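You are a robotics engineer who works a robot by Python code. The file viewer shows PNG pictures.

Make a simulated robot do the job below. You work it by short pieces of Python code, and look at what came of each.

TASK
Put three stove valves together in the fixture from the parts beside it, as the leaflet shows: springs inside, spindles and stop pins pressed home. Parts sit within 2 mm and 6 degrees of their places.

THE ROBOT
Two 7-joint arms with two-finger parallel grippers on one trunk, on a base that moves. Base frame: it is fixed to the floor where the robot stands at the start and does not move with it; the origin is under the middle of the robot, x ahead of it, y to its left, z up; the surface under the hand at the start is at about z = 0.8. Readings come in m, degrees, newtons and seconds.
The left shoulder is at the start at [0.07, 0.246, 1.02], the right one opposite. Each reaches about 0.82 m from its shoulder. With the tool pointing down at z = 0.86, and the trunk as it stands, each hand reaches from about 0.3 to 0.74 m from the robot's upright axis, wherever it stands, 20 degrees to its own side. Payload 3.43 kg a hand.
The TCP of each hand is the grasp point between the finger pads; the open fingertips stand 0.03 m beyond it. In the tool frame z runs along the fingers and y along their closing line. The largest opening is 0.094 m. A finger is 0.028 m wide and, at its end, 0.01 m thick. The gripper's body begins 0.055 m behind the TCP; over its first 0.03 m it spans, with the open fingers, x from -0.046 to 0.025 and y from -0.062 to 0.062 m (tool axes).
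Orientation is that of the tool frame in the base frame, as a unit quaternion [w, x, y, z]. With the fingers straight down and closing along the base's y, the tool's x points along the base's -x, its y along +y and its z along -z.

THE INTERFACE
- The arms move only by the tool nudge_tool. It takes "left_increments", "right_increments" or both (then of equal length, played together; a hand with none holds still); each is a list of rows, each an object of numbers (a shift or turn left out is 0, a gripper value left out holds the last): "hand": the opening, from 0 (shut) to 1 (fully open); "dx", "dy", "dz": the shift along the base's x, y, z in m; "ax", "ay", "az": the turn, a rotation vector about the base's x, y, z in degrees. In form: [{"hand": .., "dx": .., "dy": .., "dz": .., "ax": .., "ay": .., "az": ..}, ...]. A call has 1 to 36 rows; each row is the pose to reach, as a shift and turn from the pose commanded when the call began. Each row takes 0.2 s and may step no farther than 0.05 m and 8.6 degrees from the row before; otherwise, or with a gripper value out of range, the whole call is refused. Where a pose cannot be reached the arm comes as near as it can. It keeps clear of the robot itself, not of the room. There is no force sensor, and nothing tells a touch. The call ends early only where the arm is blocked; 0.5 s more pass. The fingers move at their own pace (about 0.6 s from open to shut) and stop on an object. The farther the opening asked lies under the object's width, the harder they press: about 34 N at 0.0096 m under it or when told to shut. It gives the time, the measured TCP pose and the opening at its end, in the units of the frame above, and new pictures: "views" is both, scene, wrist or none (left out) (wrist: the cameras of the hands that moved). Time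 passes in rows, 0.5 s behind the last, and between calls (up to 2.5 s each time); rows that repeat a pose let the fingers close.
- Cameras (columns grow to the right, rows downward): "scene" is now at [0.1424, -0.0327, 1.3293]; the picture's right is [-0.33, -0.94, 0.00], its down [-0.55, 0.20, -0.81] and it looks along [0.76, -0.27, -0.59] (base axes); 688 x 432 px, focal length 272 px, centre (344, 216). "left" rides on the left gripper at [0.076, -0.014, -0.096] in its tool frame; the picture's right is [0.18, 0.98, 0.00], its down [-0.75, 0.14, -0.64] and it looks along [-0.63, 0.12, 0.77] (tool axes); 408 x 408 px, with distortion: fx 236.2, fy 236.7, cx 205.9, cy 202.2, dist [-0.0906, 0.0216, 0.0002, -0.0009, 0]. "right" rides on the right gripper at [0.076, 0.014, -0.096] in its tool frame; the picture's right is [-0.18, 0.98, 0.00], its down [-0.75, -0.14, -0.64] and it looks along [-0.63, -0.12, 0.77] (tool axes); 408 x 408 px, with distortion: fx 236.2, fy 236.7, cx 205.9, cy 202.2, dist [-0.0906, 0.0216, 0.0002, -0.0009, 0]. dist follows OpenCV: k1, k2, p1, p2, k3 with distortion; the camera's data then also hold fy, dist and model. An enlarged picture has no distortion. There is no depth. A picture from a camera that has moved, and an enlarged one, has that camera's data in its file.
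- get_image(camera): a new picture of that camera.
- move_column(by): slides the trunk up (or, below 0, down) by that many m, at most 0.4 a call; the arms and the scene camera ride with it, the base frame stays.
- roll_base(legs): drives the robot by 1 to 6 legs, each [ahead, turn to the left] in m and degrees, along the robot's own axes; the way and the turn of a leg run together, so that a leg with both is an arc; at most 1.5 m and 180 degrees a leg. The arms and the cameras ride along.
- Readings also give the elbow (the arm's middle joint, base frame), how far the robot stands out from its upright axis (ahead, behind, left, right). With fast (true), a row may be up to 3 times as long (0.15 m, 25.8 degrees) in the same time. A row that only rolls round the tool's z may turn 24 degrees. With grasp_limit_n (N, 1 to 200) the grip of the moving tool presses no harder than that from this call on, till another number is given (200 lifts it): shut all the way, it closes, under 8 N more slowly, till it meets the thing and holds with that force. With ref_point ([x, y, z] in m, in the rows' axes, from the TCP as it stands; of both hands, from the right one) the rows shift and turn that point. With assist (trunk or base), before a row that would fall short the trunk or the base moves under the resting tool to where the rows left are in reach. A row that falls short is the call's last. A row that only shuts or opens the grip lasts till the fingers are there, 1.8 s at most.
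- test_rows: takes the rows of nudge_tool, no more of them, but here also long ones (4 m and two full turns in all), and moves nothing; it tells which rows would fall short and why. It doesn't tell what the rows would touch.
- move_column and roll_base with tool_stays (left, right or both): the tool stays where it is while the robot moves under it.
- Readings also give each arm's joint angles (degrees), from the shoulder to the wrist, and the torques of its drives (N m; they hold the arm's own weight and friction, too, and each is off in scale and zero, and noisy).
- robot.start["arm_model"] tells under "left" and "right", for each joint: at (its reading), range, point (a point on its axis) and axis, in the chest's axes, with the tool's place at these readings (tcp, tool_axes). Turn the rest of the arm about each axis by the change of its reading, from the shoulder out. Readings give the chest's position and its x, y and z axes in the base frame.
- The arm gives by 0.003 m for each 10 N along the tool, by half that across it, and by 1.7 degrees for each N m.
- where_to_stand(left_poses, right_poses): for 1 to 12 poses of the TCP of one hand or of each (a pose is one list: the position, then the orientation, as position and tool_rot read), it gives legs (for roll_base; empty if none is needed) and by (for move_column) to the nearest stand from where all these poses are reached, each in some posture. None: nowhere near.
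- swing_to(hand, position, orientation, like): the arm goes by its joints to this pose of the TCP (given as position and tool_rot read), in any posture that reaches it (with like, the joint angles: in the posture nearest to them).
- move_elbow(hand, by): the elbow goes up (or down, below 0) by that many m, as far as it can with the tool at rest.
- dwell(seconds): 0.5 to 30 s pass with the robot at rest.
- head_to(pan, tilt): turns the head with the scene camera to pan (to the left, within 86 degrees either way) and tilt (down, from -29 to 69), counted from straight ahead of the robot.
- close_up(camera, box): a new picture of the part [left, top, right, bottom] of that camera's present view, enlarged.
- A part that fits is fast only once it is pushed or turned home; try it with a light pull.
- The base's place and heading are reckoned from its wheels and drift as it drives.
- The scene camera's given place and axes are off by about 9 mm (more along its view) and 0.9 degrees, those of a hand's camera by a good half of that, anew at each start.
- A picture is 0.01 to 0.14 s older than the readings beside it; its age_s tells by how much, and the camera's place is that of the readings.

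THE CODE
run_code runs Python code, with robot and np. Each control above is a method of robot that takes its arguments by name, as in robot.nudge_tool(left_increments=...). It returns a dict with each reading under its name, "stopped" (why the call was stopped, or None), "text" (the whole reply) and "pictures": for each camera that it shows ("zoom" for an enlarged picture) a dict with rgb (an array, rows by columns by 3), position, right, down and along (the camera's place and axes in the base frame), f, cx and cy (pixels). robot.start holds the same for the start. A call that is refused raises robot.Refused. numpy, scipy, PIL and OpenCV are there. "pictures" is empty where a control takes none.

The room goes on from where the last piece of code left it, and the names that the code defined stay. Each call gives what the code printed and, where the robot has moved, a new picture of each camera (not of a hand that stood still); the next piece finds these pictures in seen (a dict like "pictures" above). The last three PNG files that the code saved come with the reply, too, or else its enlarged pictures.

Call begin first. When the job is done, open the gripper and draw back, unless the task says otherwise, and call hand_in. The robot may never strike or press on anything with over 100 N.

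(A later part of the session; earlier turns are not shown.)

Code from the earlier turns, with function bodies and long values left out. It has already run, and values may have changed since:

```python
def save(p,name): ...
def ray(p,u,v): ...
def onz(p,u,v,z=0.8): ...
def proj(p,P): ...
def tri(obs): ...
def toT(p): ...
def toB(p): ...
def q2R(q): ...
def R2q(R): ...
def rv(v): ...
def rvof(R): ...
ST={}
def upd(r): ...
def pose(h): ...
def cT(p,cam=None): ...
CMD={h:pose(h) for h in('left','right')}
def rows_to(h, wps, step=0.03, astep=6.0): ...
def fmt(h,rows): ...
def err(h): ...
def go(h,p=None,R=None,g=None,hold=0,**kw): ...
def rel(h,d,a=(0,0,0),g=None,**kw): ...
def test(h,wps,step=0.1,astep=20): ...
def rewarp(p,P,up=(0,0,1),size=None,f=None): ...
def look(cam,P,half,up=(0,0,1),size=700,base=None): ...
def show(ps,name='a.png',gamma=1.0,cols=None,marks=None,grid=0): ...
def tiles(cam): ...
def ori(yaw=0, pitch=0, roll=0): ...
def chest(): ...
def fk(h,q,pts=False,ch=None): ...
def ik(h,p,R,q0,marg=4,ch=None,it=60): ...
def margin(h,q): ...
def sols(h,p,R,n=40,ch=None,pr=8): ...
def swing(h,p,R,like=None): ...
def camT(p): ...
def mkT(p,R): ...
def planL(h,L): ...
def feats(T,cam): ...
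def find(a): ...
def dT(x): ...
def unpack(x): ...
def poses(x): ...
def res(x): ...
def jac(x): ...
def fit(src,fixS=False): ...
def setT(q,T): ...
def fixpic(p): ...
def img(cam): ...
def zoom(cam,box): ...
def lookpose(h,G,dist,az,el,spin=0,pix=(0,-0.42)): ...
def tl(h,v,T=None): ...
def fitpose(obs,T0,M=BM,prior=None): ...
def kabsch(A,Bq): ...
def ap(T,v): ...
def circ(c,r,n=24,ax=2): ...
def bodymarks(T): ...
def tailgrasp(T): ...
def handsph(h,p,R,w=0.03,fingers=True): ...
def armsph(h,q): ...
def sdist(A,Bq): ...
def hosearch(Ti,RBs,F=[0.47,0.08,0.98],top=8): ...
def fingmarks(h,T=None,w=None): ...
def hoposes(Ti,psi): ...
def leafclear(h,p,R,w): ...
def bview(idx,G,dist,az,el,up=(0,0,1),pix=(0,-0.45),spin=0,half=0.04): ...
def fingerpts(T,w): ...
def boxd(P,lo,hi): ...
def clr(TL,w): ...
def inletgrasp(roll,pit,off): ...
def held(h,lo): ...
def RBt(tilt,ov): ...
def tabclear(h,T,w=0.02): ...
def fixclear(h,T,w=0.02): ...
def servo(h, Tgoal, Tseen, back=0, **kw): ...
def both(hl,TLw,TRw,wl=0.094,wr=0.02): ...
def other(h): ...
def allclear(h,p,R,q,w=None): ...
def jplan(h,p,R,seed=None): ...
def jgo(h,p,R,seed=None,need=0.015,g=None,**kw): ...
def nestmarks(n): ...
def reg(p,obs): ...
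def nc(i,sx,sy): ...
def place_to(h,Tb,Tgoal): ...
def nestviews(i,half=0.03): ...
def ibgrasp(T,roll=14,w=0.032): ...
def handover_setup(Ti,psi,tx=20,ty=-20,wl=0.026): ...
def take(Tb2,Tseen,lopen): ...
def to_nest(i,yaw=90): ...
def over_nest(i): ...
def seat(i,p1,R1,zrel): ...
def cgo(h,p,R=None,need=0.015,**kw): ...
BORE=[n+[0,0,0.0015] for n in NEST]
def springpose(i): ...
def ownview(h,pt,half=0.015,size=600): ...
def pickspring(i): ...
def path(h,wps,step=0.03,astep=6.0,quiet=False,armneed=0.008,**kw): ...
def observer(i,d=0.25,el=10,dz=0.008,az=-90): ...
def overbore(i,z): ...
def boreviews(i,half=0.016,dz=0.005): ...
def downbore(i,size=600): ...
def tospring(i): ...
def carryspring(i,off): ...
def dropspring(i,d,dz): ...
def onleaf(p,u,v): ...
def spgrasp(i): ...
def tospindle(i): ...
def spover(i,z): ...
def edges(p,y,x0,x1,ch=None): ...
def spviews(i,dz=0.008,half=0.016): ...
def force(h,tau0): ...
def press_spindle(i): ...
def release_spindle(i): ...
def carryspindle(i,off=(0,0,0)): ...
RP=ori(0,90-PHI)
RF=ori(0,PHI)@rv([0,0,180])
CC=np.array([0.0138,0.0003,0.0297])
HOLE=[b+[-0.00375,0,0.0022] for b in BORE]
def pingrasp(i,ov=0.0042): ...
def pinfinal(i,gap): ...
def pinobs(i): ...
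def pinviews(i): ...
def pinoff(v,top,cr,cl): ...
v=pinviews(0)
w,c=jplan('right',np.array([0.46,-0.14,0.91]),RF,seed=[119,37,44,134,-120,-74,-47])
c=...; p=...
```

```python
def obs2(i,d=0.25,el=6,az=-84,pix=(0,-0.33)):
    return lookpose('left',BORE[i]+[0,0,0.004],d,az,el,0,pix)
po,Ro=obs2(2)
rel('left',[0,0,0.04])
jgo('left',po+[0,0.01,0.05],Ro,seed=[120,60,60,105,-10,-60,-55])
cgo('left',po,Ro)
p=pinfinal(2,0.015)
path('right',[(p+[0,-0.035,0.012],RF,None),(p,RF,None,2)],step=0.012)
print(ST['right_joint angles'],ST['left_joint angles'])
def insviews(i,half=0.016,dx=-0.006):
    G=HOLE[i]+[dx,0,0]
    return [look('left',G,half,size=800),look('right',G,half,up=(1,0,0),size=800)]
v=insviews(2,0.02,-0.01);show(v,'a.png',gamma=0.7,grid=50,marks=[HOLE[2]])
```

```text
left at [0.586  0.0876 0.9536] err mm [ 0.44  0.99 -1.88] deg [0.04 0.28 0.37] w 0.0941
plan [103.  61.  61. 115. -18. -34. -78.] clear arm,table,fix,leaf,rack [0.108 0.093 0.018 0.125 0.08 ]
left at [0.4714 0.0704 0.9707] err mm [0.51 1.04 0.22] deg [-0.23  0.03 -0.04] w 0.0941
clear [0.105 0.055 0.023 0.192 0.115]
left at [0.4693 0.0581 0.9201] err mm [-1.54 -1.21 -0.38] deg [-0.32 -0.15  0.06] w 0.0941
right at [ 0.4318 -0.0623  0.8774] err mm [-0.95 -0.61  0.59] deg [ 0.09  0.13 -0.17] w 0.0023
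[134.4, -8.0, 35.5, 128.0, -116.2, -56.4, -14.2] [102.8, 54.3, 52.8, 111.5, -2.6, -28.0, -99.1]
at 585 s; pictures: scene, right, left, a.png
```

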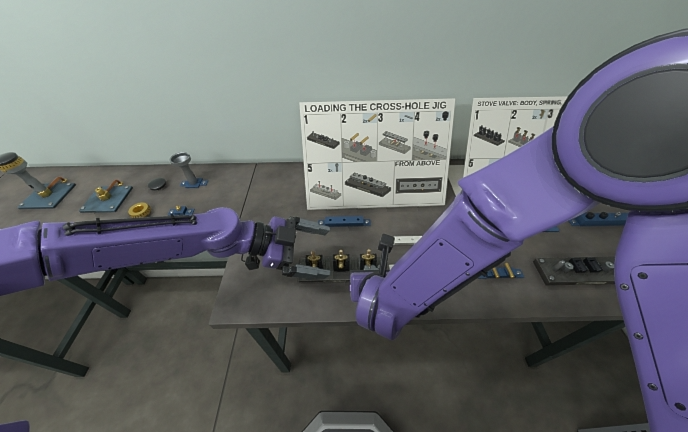

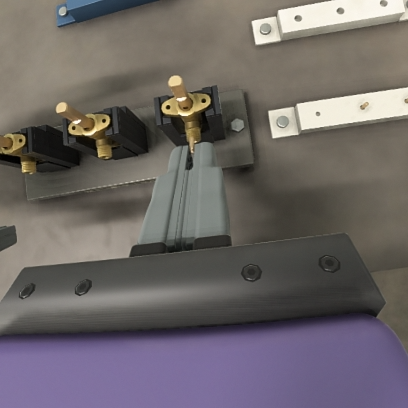

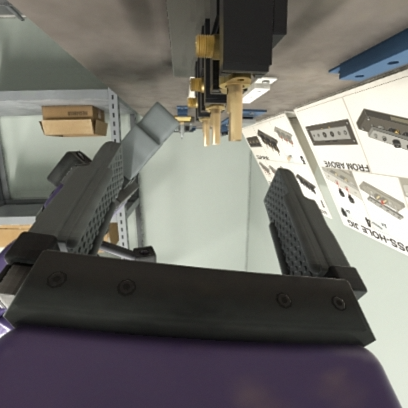

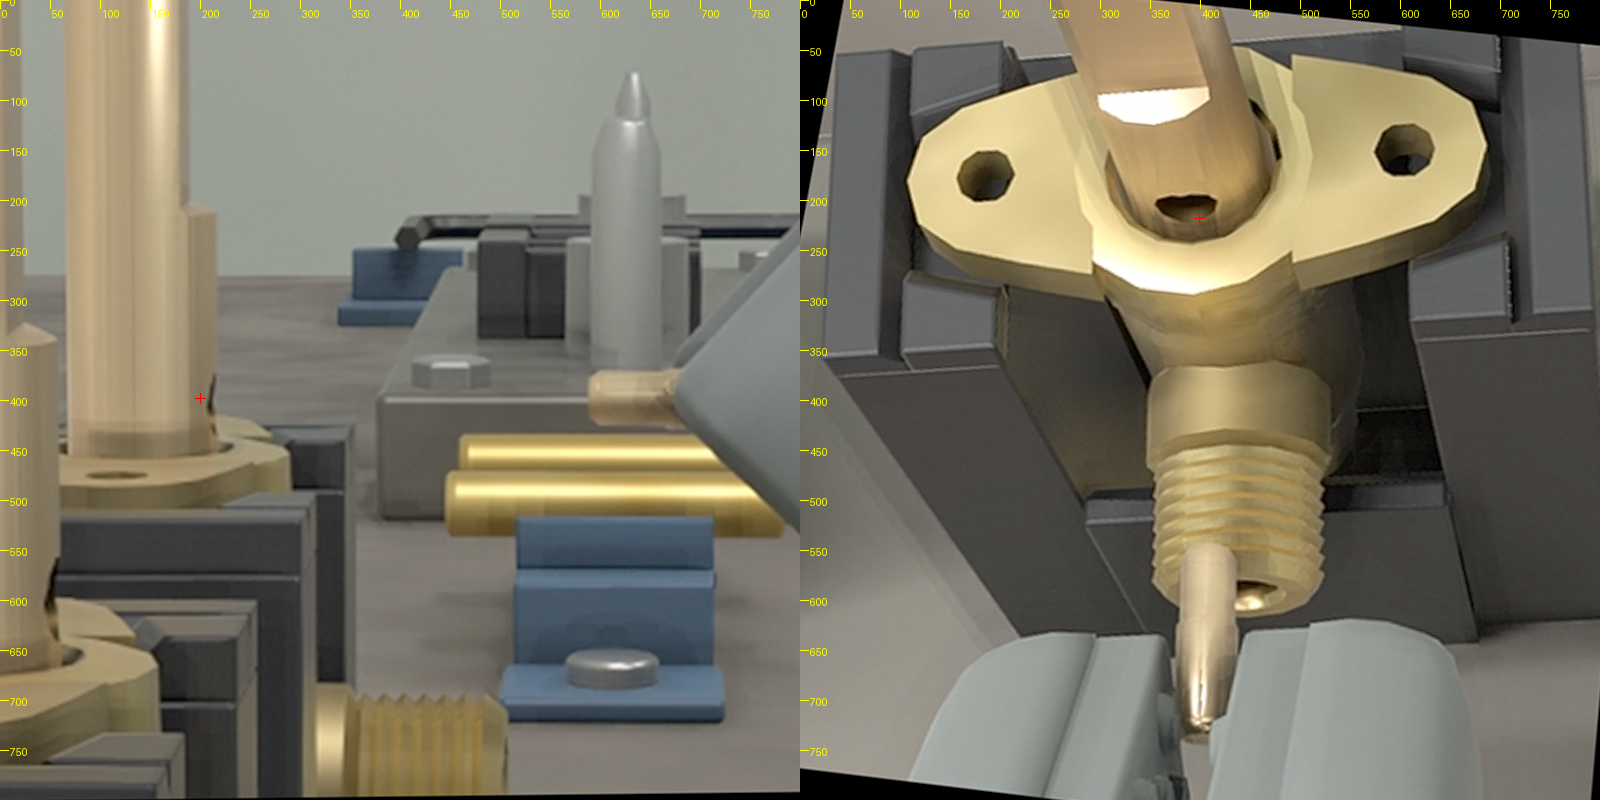

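```python
def insoff(v,hole,tip):
    h_,e0=tri([(v[0],*hole[0]),(v[1],*hole[1])]);t_,e1=tri([(v[0],*tip[0]),(v[1],*tip[1])])
    print('hole',h_.round(4),e0,'tip',t_.round(4),e1,'hole-tip mm',((h_-t_)*1000).round(2));return h_-t_
d=insoff(v,[(213,398),(386,208)],[(591,396),(409,552)])
rel('right',d-[0.004,0,0],step=0.004,hold=2)
v=insviews(2,0.010,-0.004);show(v,'a.png',gamma=0.7,grid=50)
```

```text
hole [ 0.4839 -0.0614  0.8649] [0.6, 0.6] tip [ 0.4651 -0.0626  0.8649] [0.67, 0.67] hole-tip mm [18.77  1.13 -0.04]
right at [ 0.4486 -0.0604  0.8769] err mm [1.11 0.24 0.13] deg [ 0.13  0.03 -0.16] w 0.0023
at 586 s; pictures: scene, right, a.png
```

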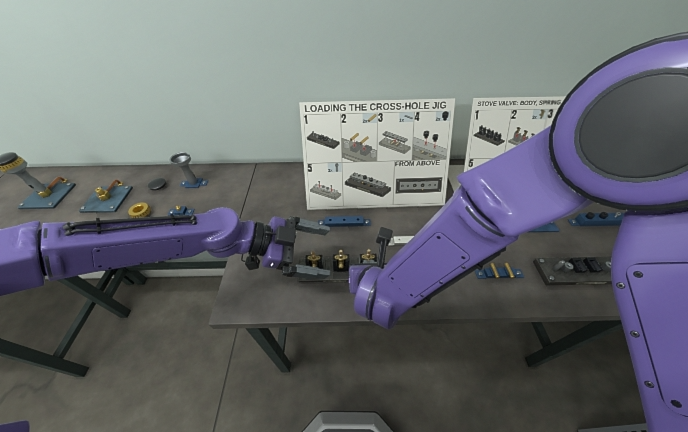

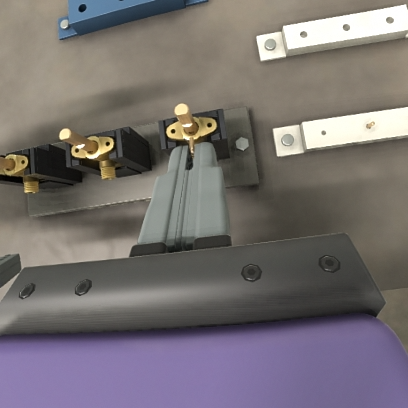

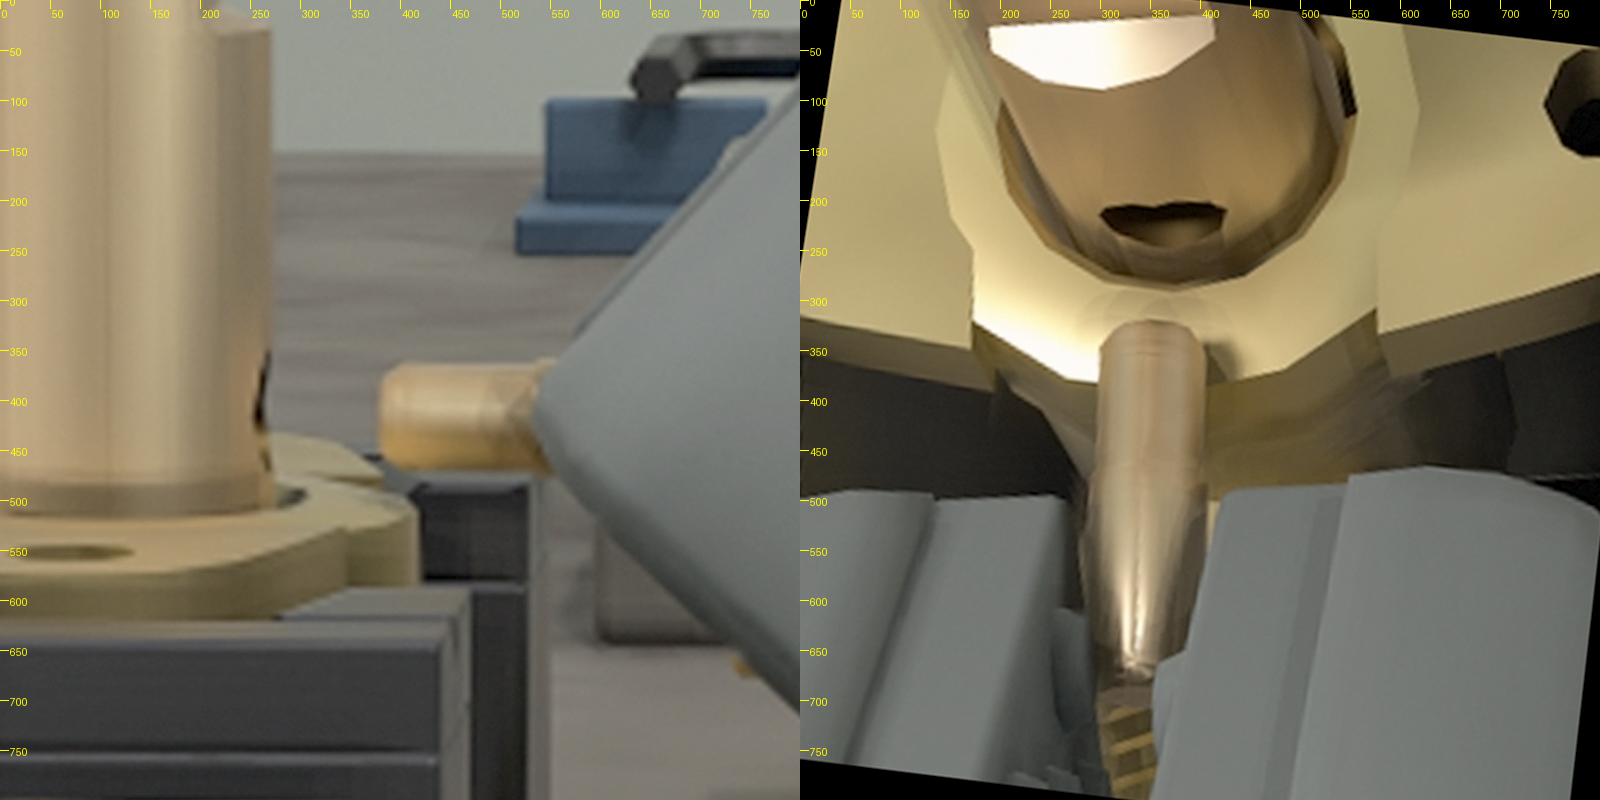

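```python
d=insoff(v,[(266,411),(364,220)],[(381,417),(352,335)])
tau0=np.array(ST['right_joint torques'])
rel('right',d-[0.001,0,0],step=0.001,hold=2)
v=insviews(2,0.008,-0.003);show(v,'a.png',gamma=0.7,grid=50)
```

```text
hole [ 0.4841 -0.0612  0.8645] [0.77, 0.77] tip [ 0.4811 -0.0609  0.8644] [0.71, 0.71] hole-tip mm [ 2.95 -0.33  0.12]
right at [ 0.4495 -0.06    0.8757] err mm [ 0.04  0.93 -1.19] deg [ 0.23  0.07 -0.12] w 0.0023
at 587 s; pictures: scene, a.png
```

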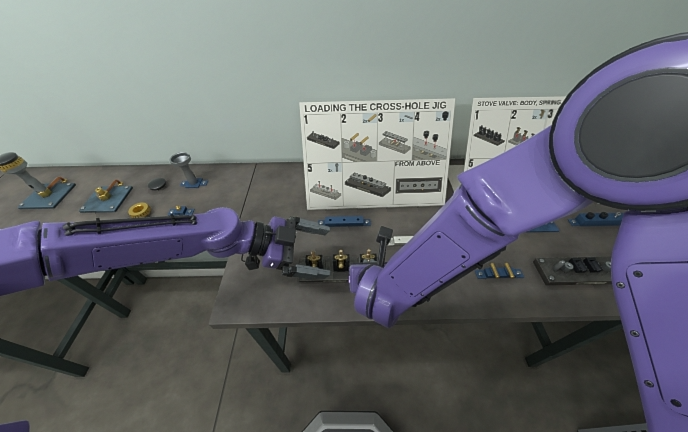

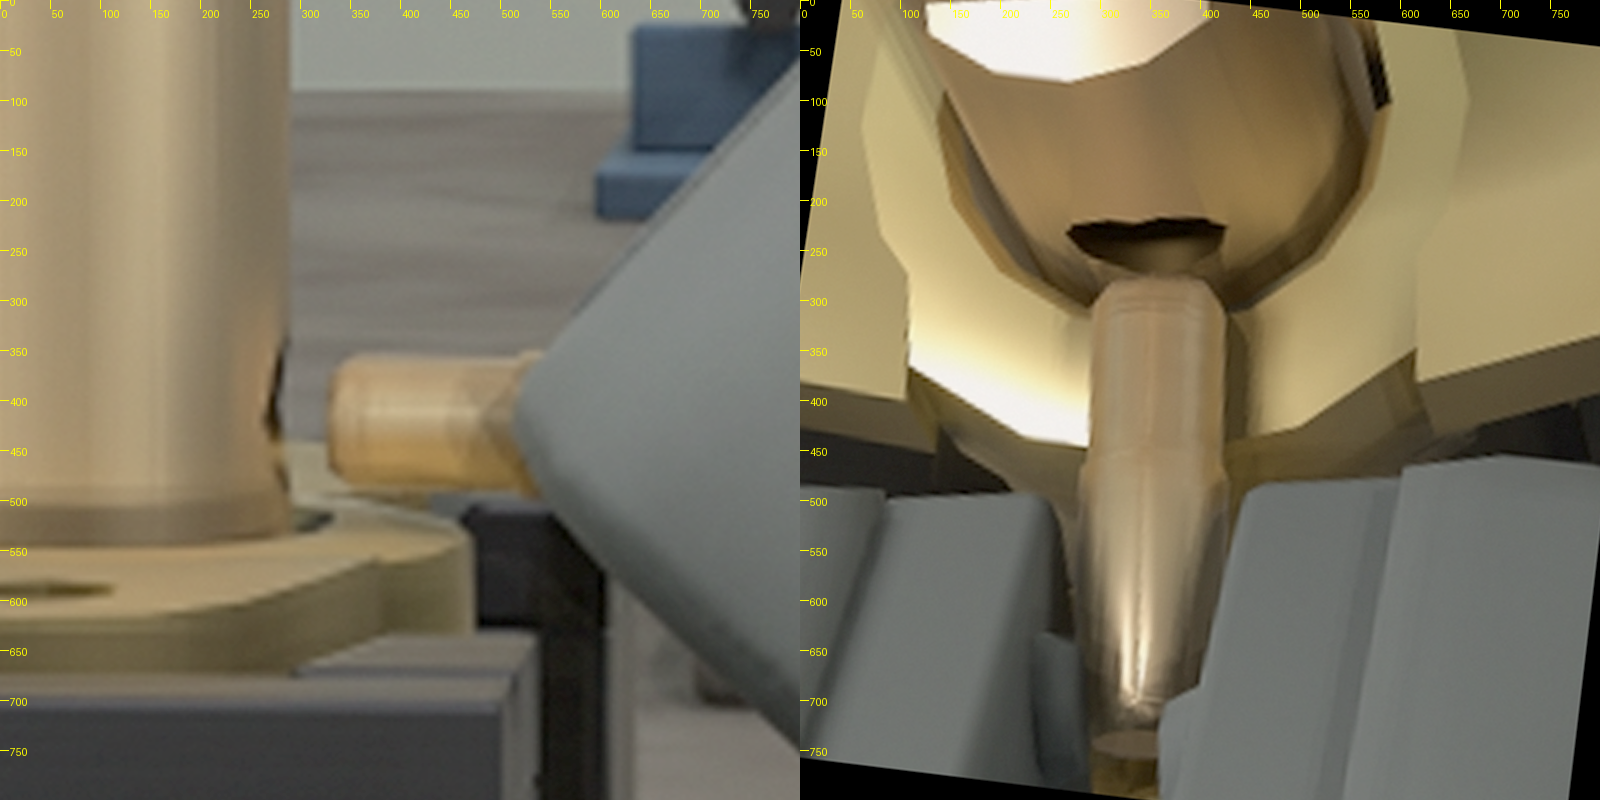

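```python
rel('right',[0.002,0.0002,0.00025],step=0.0007,hold=2)
print(force('right',tau0).round(1))
v=insviews(2,0.008,-0.003);show(v,'a.png',gamma=0.7,grid=50)
```

```text
right at [ 0.45   -0.0602  0.8777] err mm [-1.41  0.54  0.56] deg [ 0.23  0.07 -0.12] w 0.0023
[-0.8  0.  -0.2]
at 588 s; pictures: scene, a.png
```

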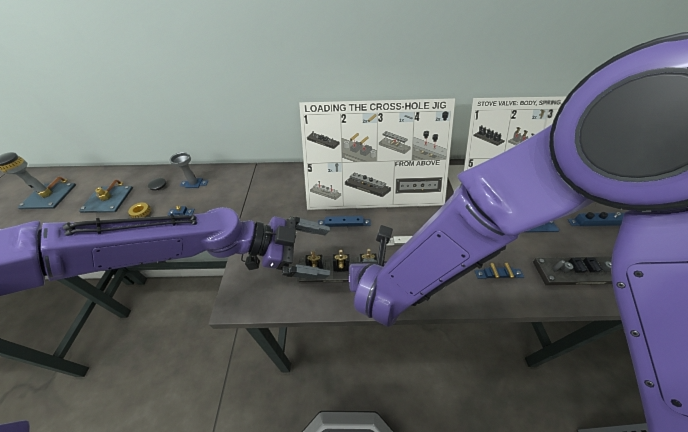

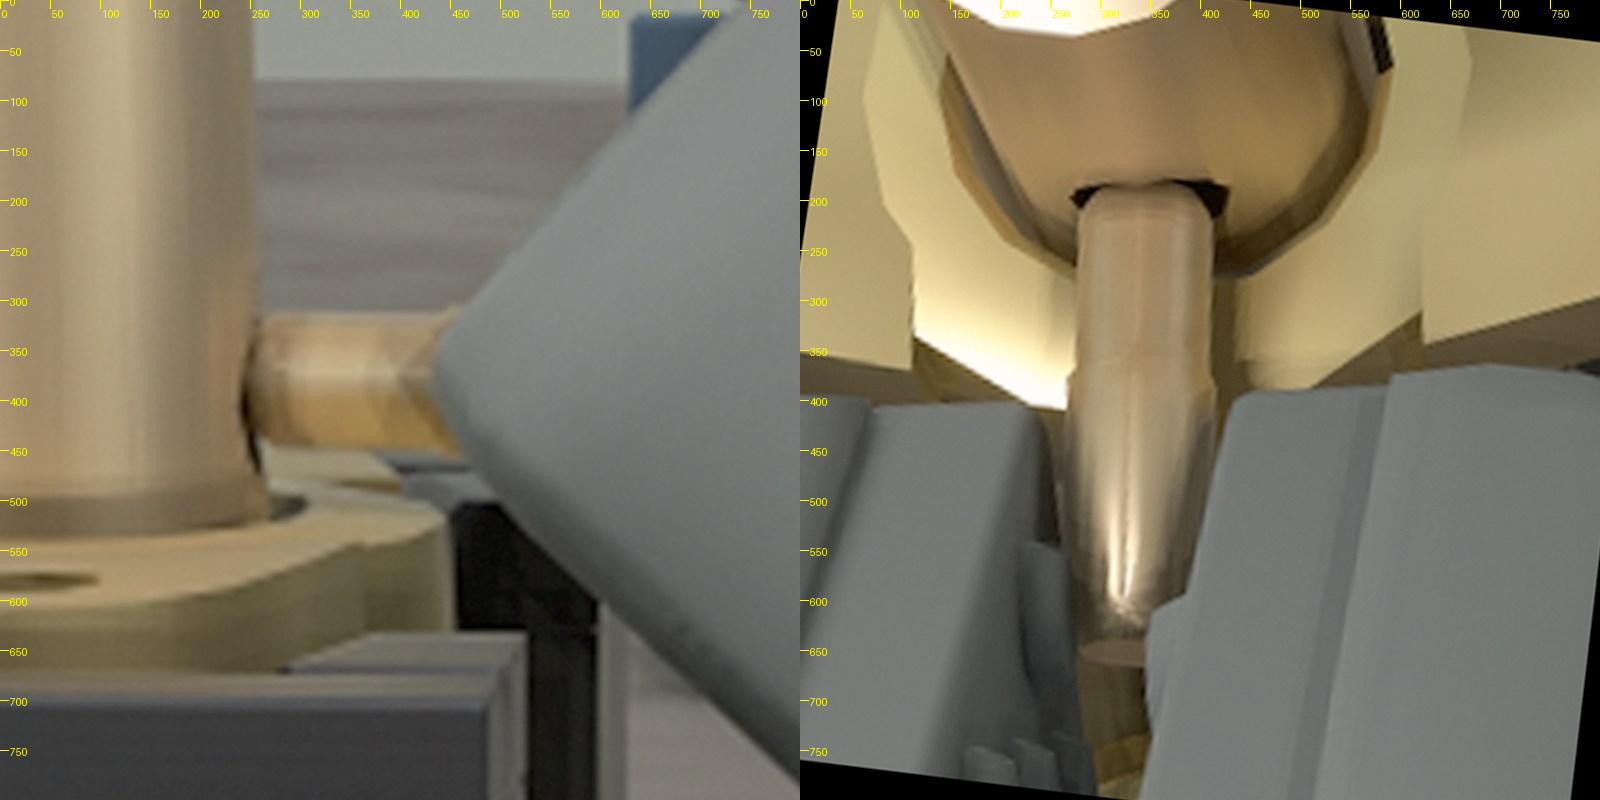

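```python
rel('right',[0.0,-0.00012,-0.00035],step=0.0007,hold=2)
print(force('right',tau0).round(1))
v=insviews(2,0.008,-0.003);show(v,'a.png',gamma=0.7,grid=50)
```

```text
right at [ 0.4506 -0.0601  0.8774] err mm [-0.83  0.76  0.61] deg [ 0.13  0.03 -0.16] w 0.0023
[ 1.   0.5 -1.4]
at 589 s; pictures: scene, a.png
```

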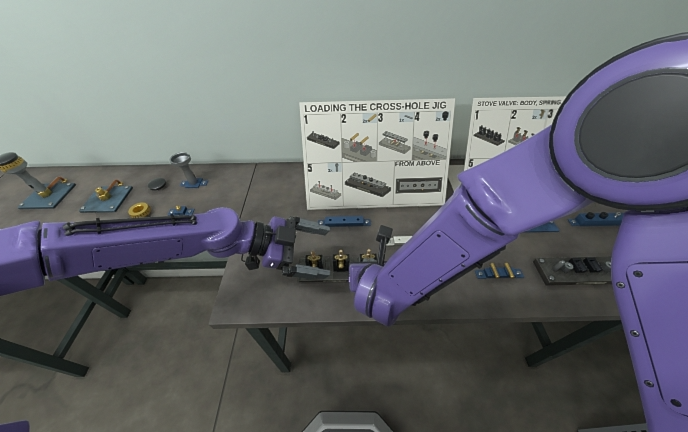

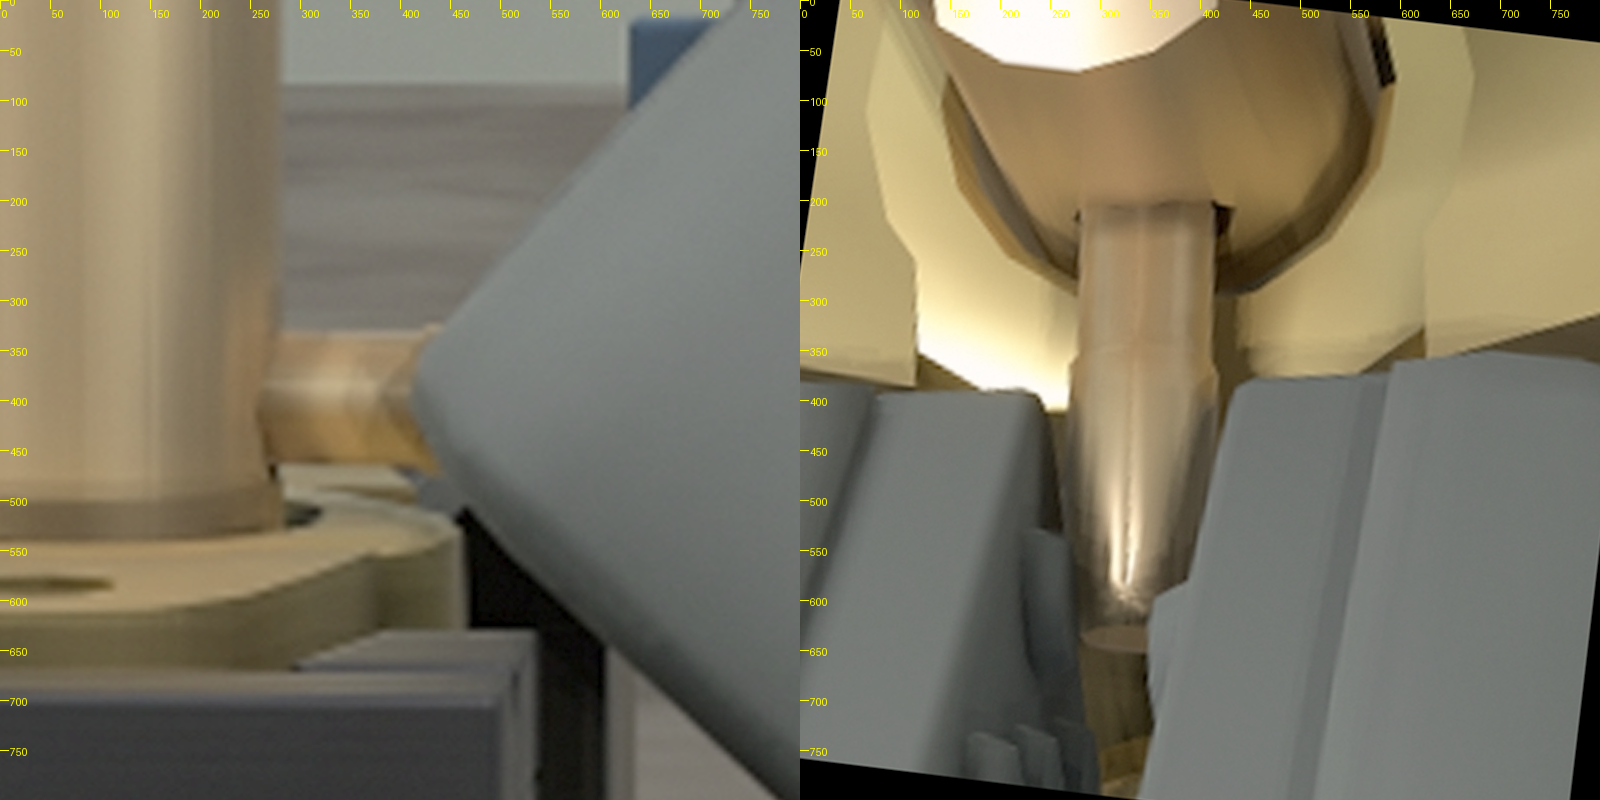

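```python
rel('right',[0.0016,-0.0001,-0.0002],step=0.0006,hold=2)
print(force('right',tau0).round(1))
v=insviews(2,0.008,-0.003);show(v,'a.png',gamma=0.7,grid=50)
```

```text
right at [ 0.4514 -0.0603  0.8779] err mm [-1.6   0.65  1.31] deg [ 0.13  0.15 -0.27] w 0.0023
[-0.2  0.3 -1.1]
at 590 s; pictures: scene, a.png
```

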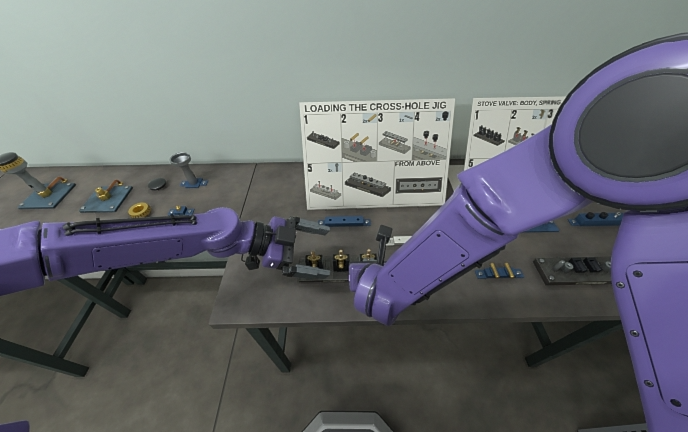

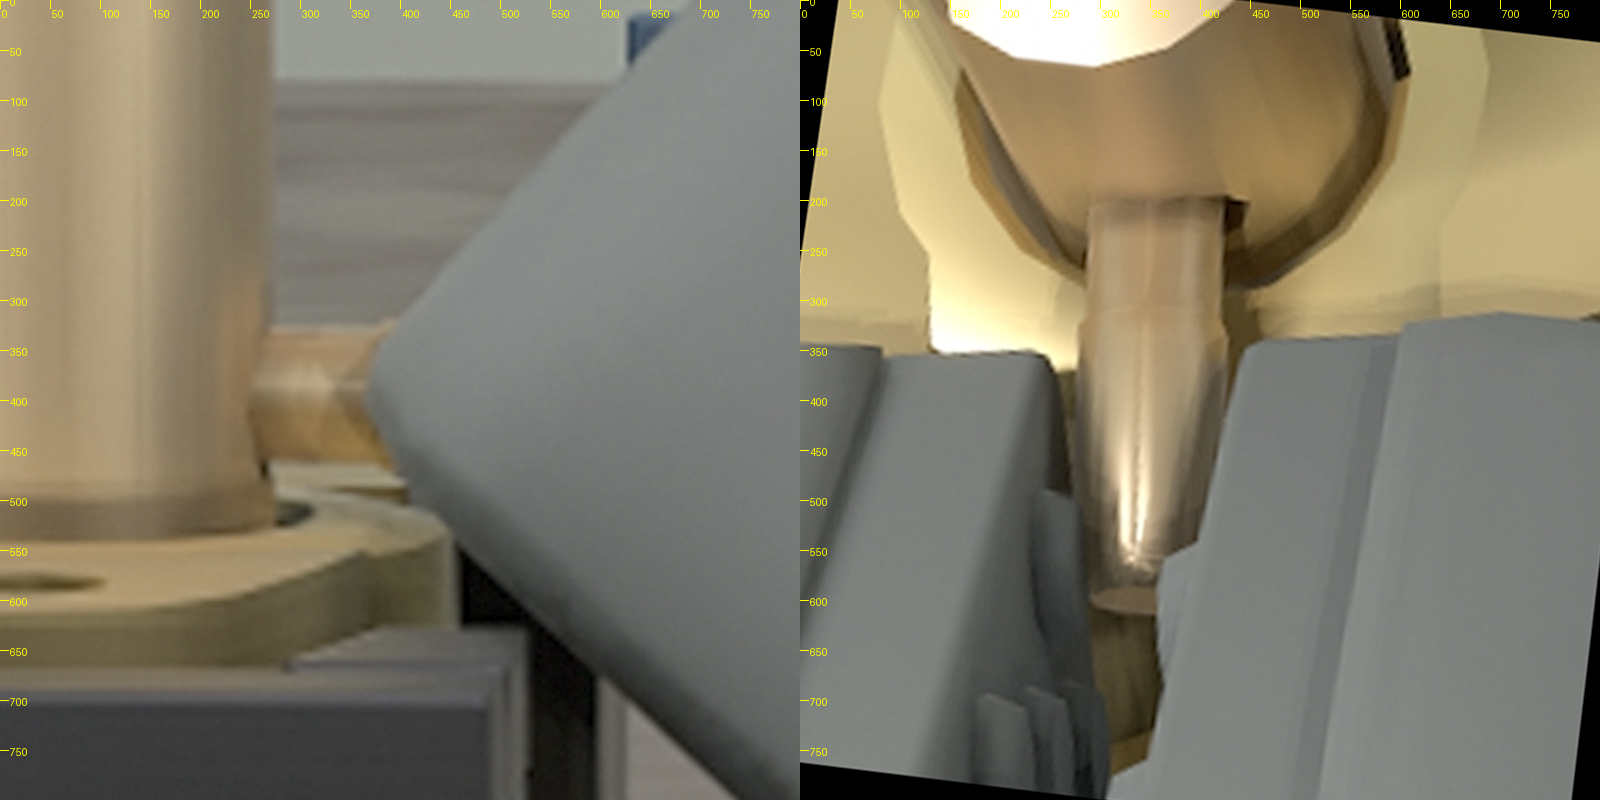

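```python
rel('right',[0.0008,-0.0003,-0.00035],step=0.0005,hold=2)
print(force('right',tau0).round(1))
v=insviews(2,0.008,-0.003);show(v,'a.png',gamma=0.7,grid=50)
```

```text
right at [ 0.4515 -0.0606  0.8781] err mm [-2.28  0.65  1.86] deg [ 0.09  0.13 -0.17] w 0.0023
[-1.5  1.9 -1.6]
at 591 s; pictures: scene, a.png
```

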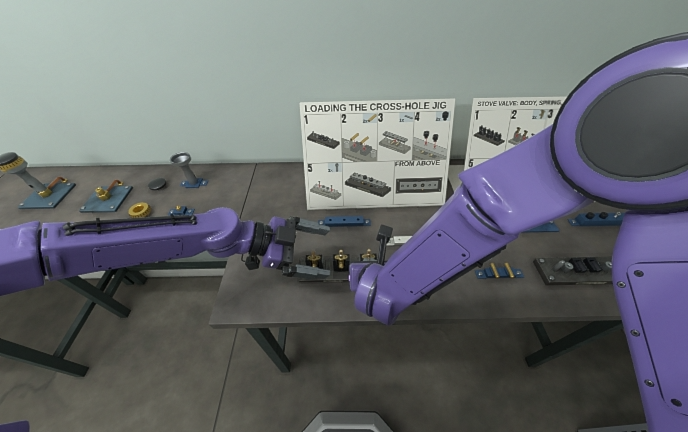

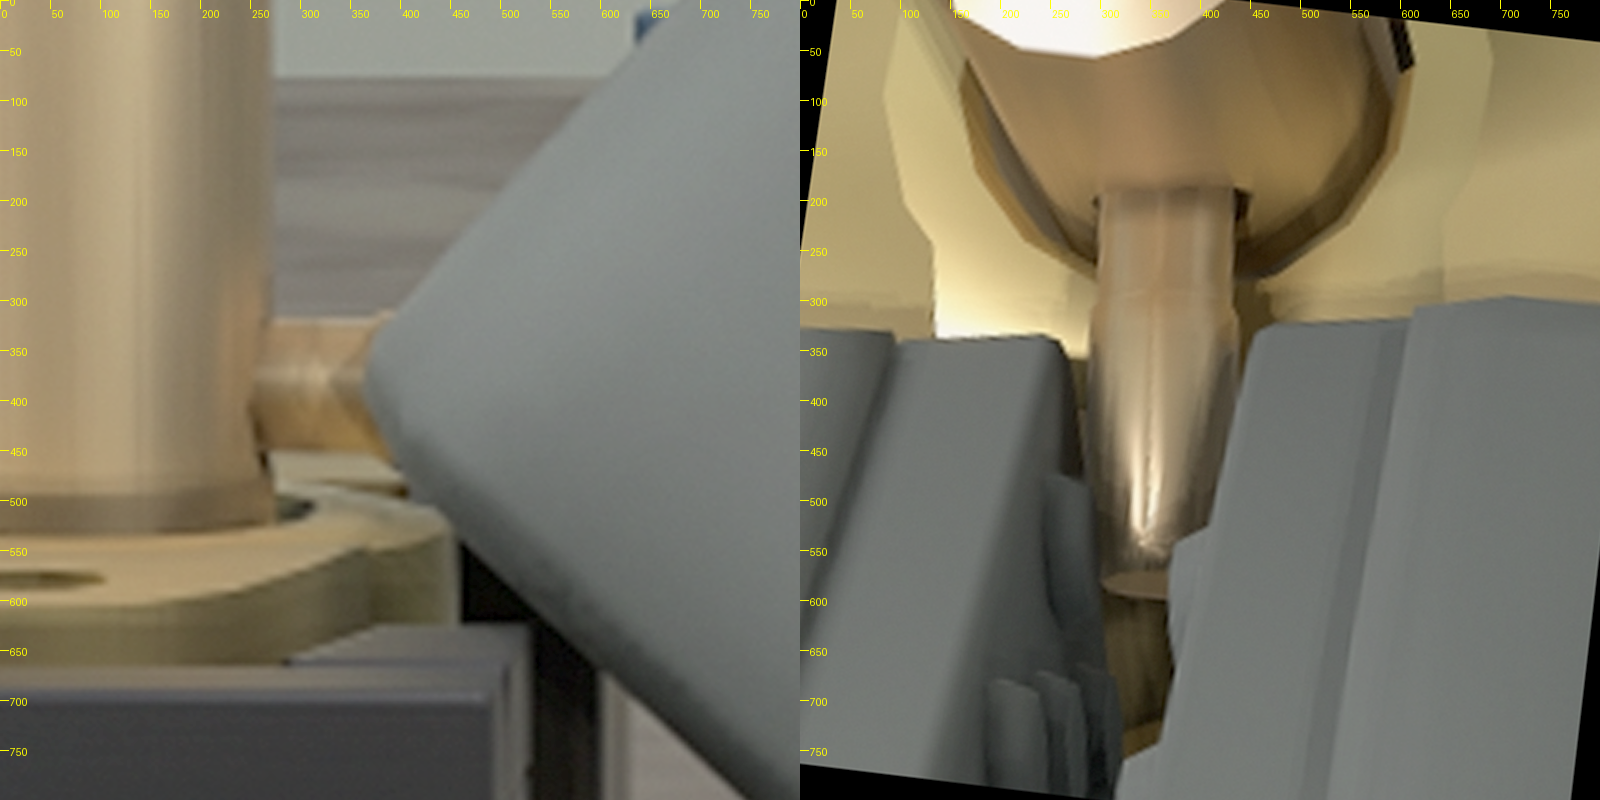

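```python
rel('right',[-0.0014,0,0.0010],step=0.0007,hold=1)
off=np.array([0.0309,0,-0.0125])
def pivot(h,off,a,n=4,d=(0,0,0),**kw):
    p0,R0=CMD[h];M=p0+off;w=[]
    for t in np.linspace(0,1,n+1)[1:]:
        Q=rv(np.array(a,float)*t);w.append((M-Q@off+np.array(d)*t,Q@R0,None))
    w[-1]=w[-1]+(2,)
    return path(h,w,**kw)
pivot('right',off,[0,8,0],n=8)
print(force('right',tau0).round(1))
v=insviews(2,0.008,-0.003);show(v,'a.png',gamma=0.7,grid=50)
```

```text
right at [ 0.4518 -0.0612  0.8767] err mm [-0.64  0.07 -0.54] deg [0.29 0.09 0.02] w 0.0023
right at [ 0.4526 -0.062   0.8824] err mm [-1.89 -0.71  0.98] deg [ 0.24  0.11 -0.12] w 0.0023
[-1.   0.1 -2.4]
at 594 s; pictures: scene, right, a.png
```

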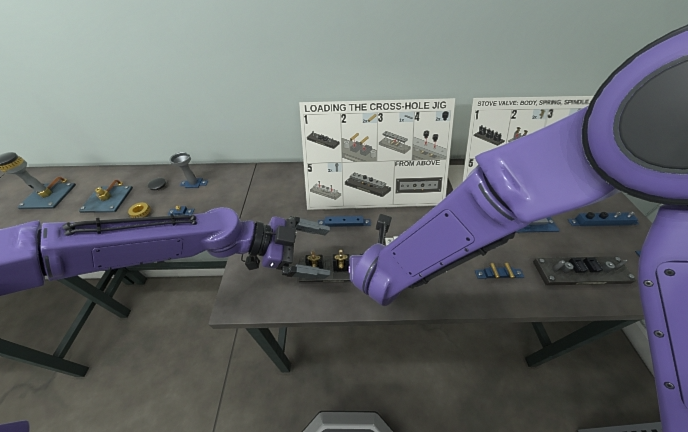

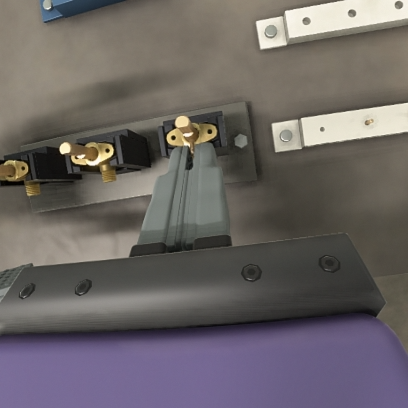

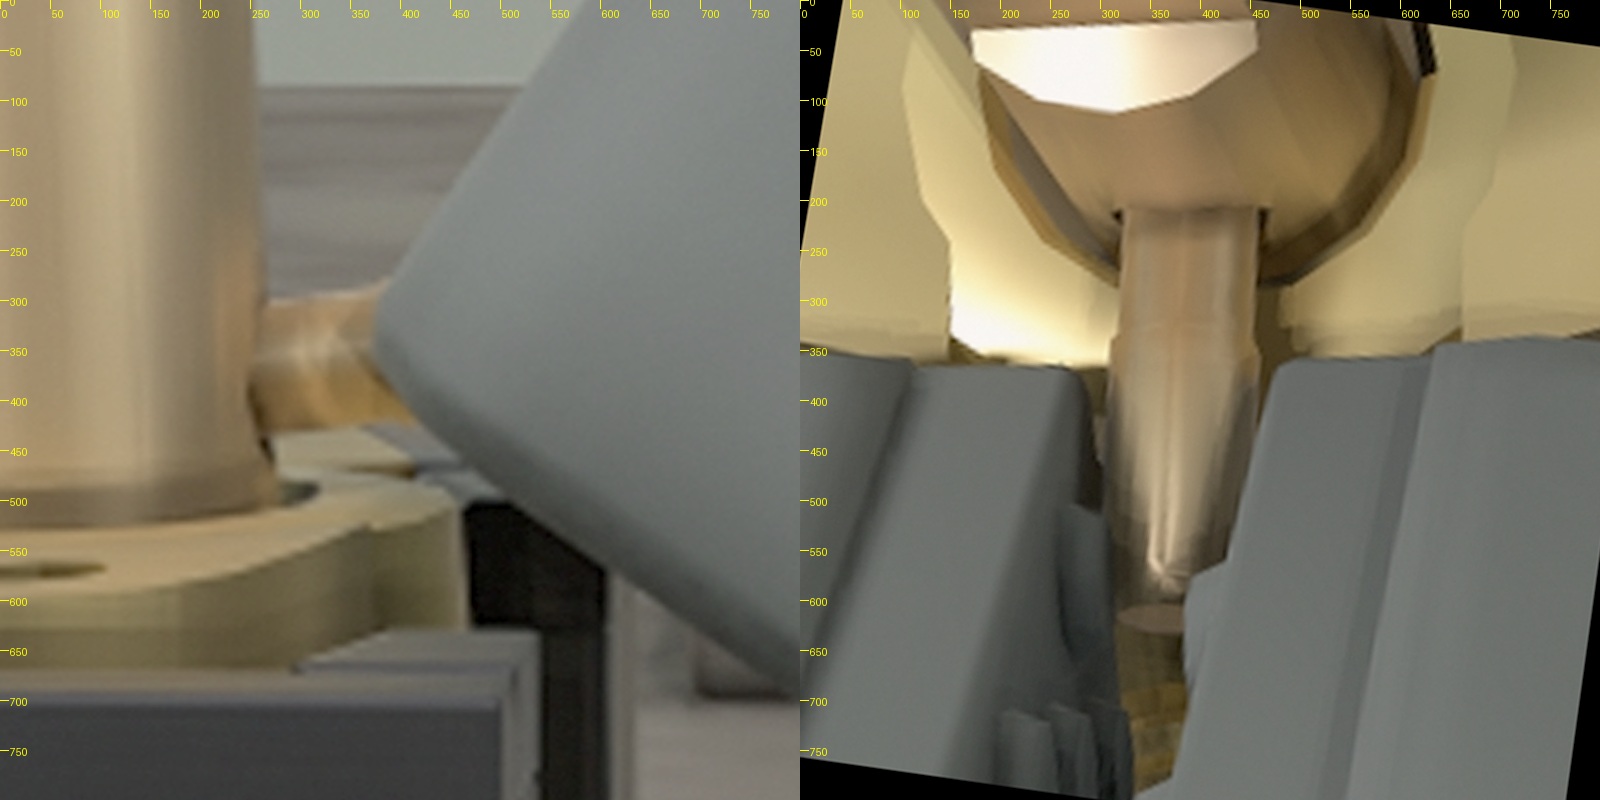

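```python
p0,R0=CMD['right']
path('right',[(p0+[0,0,-0.0006],R0,None,1),(p0+[0.0012,0,-0.0009],R0,None,2)],step=0.0005)
print(force('right',tau0).round(1))
v=insviews(2,0.008,-0.003);show(v,'a.png',gamma=0.7,grid=50)
```

```text
right at [ 0.4536 -0.061   0.8799] err mm [-2.09  0.28 -0.62] deg [ 0.29 -0.14 -0.03] w 0.0024
[-1.2 -0.4  1.3]
at 595 s; pictures: scene, a.png
```

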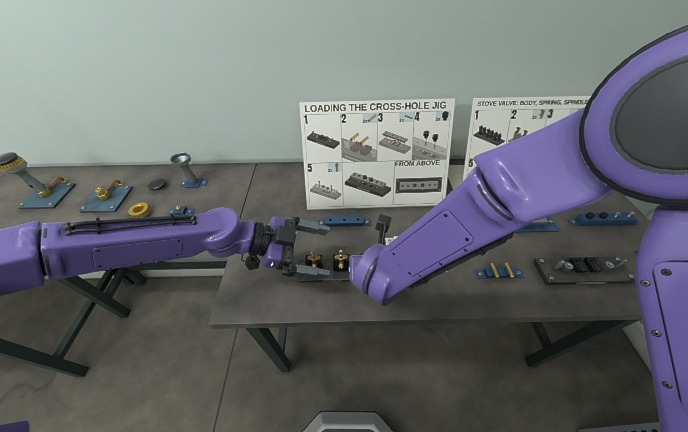

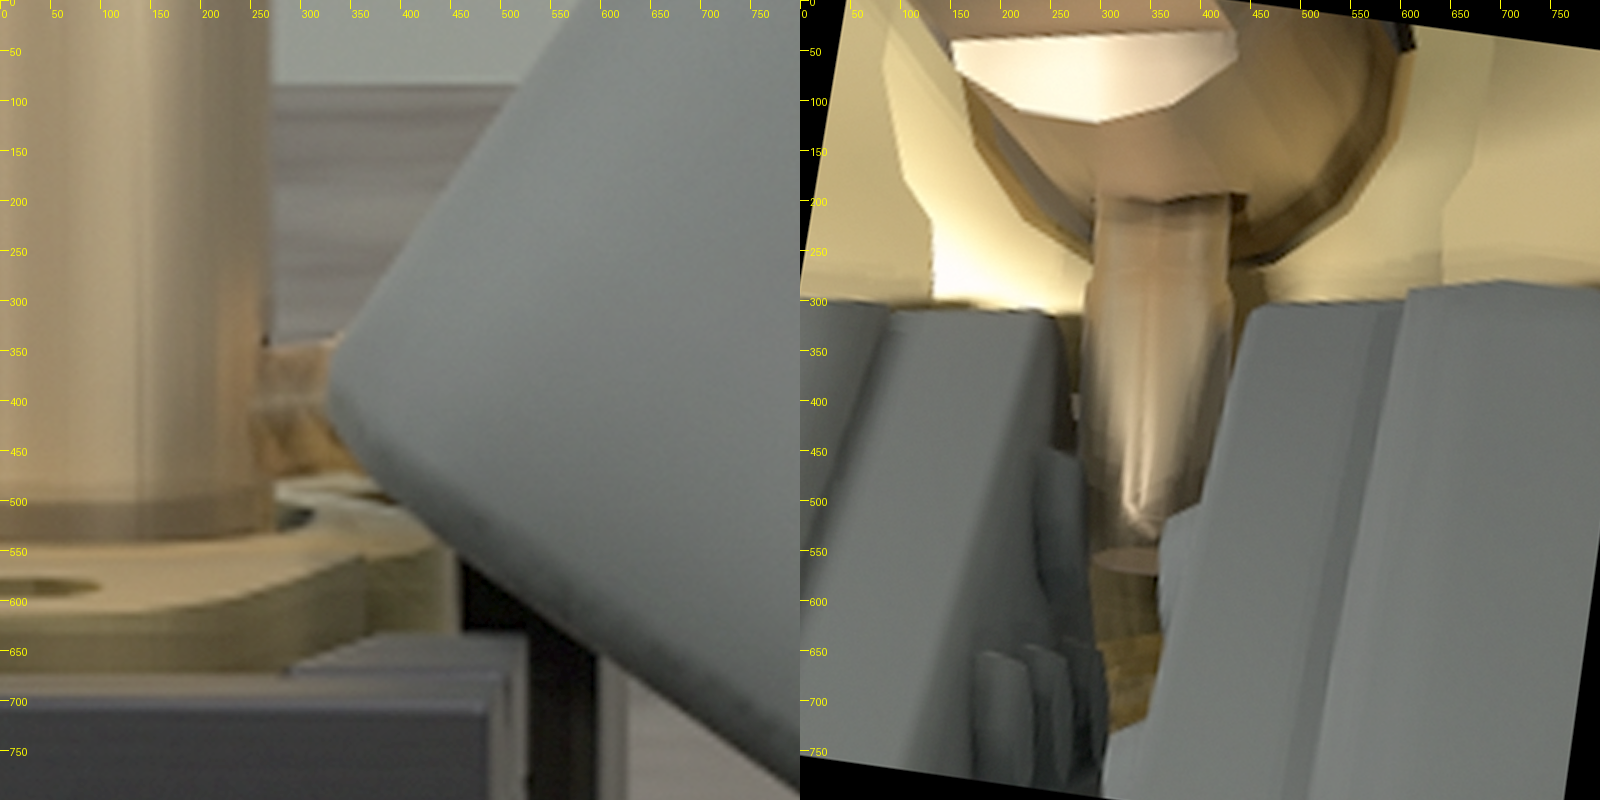

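```python
rel('right',[-0.0008,-0.0001,0.0],step=0.0005,hold=1)
go('right',g=0.045,hold=4)
v=insviews(2,0.008,-0.003);show(v,'a.png',gamma=0.7,grid=50)
```

```text
right at [ 0.4537 -0.0615  0.8799] err mm [-1.2  -0.2  -0.62] deg [ 0.22 -0.17 -0.16] w 0.0023
right at [ 0.4535 -0.0614  0.8798] err mm [-1.33 -0.05 -0.72] deg [-0.3  -0.12 -0.21] w 0.0053
at 597 s; pictures: scene, right, a.png
```

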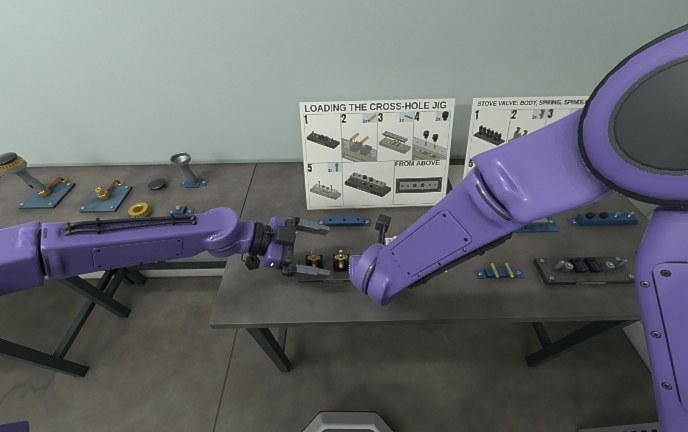

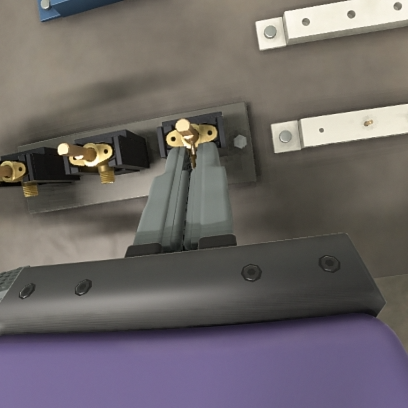

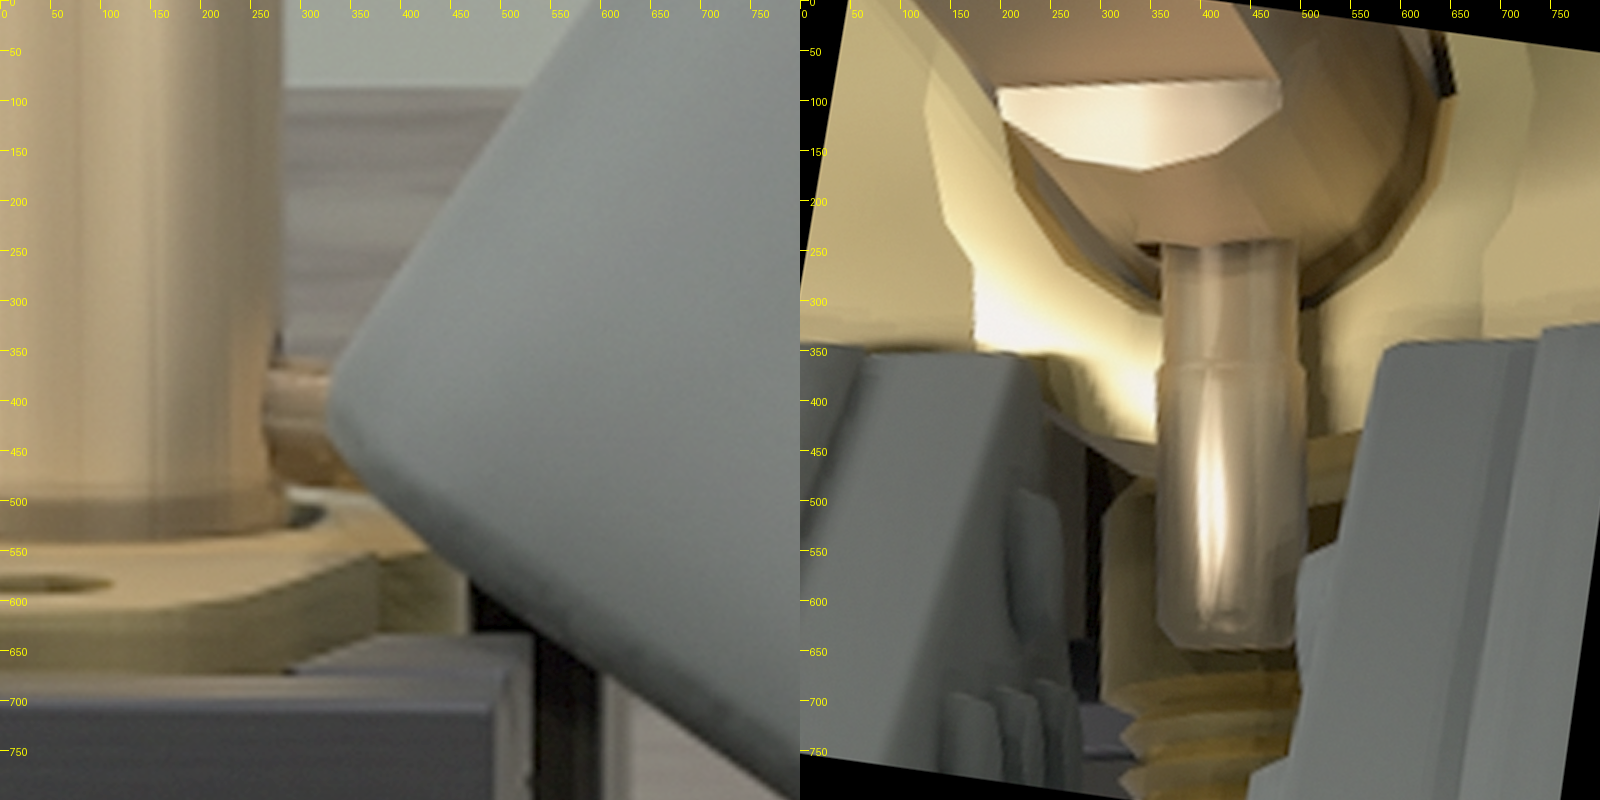

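```python
p0,R0=CMD['right']
path('right',[(p0+[-0.0032,-0.0003,0.0],R0,None),(p0+[-0.0032,-0.0003,-0.0007],R0,None,1)],step=0.0016)
v0=insviews(2,0.008,-0.003)
go('right',g=0.004,hold=4,grasp_limit_n=10)
v=insviews(2,0.008,-0.003);show(v0+v,'a.png',gamma=0.7,grid=50,cols=2)
```

```text
right at [ 0.451  -0.0613  0.8786] err mm [-0.67  0.32 -1.22] deg [-0.3  -0.12 -0.21] w 0.0053
right at [ 0.452  -0.0608  0.8798] err mm [ 0.36  0.8  -0.02] deg [-0.24 -0.07 -0.04] w 0.0023
at 600 s; pictures: scene, right, a.png
```

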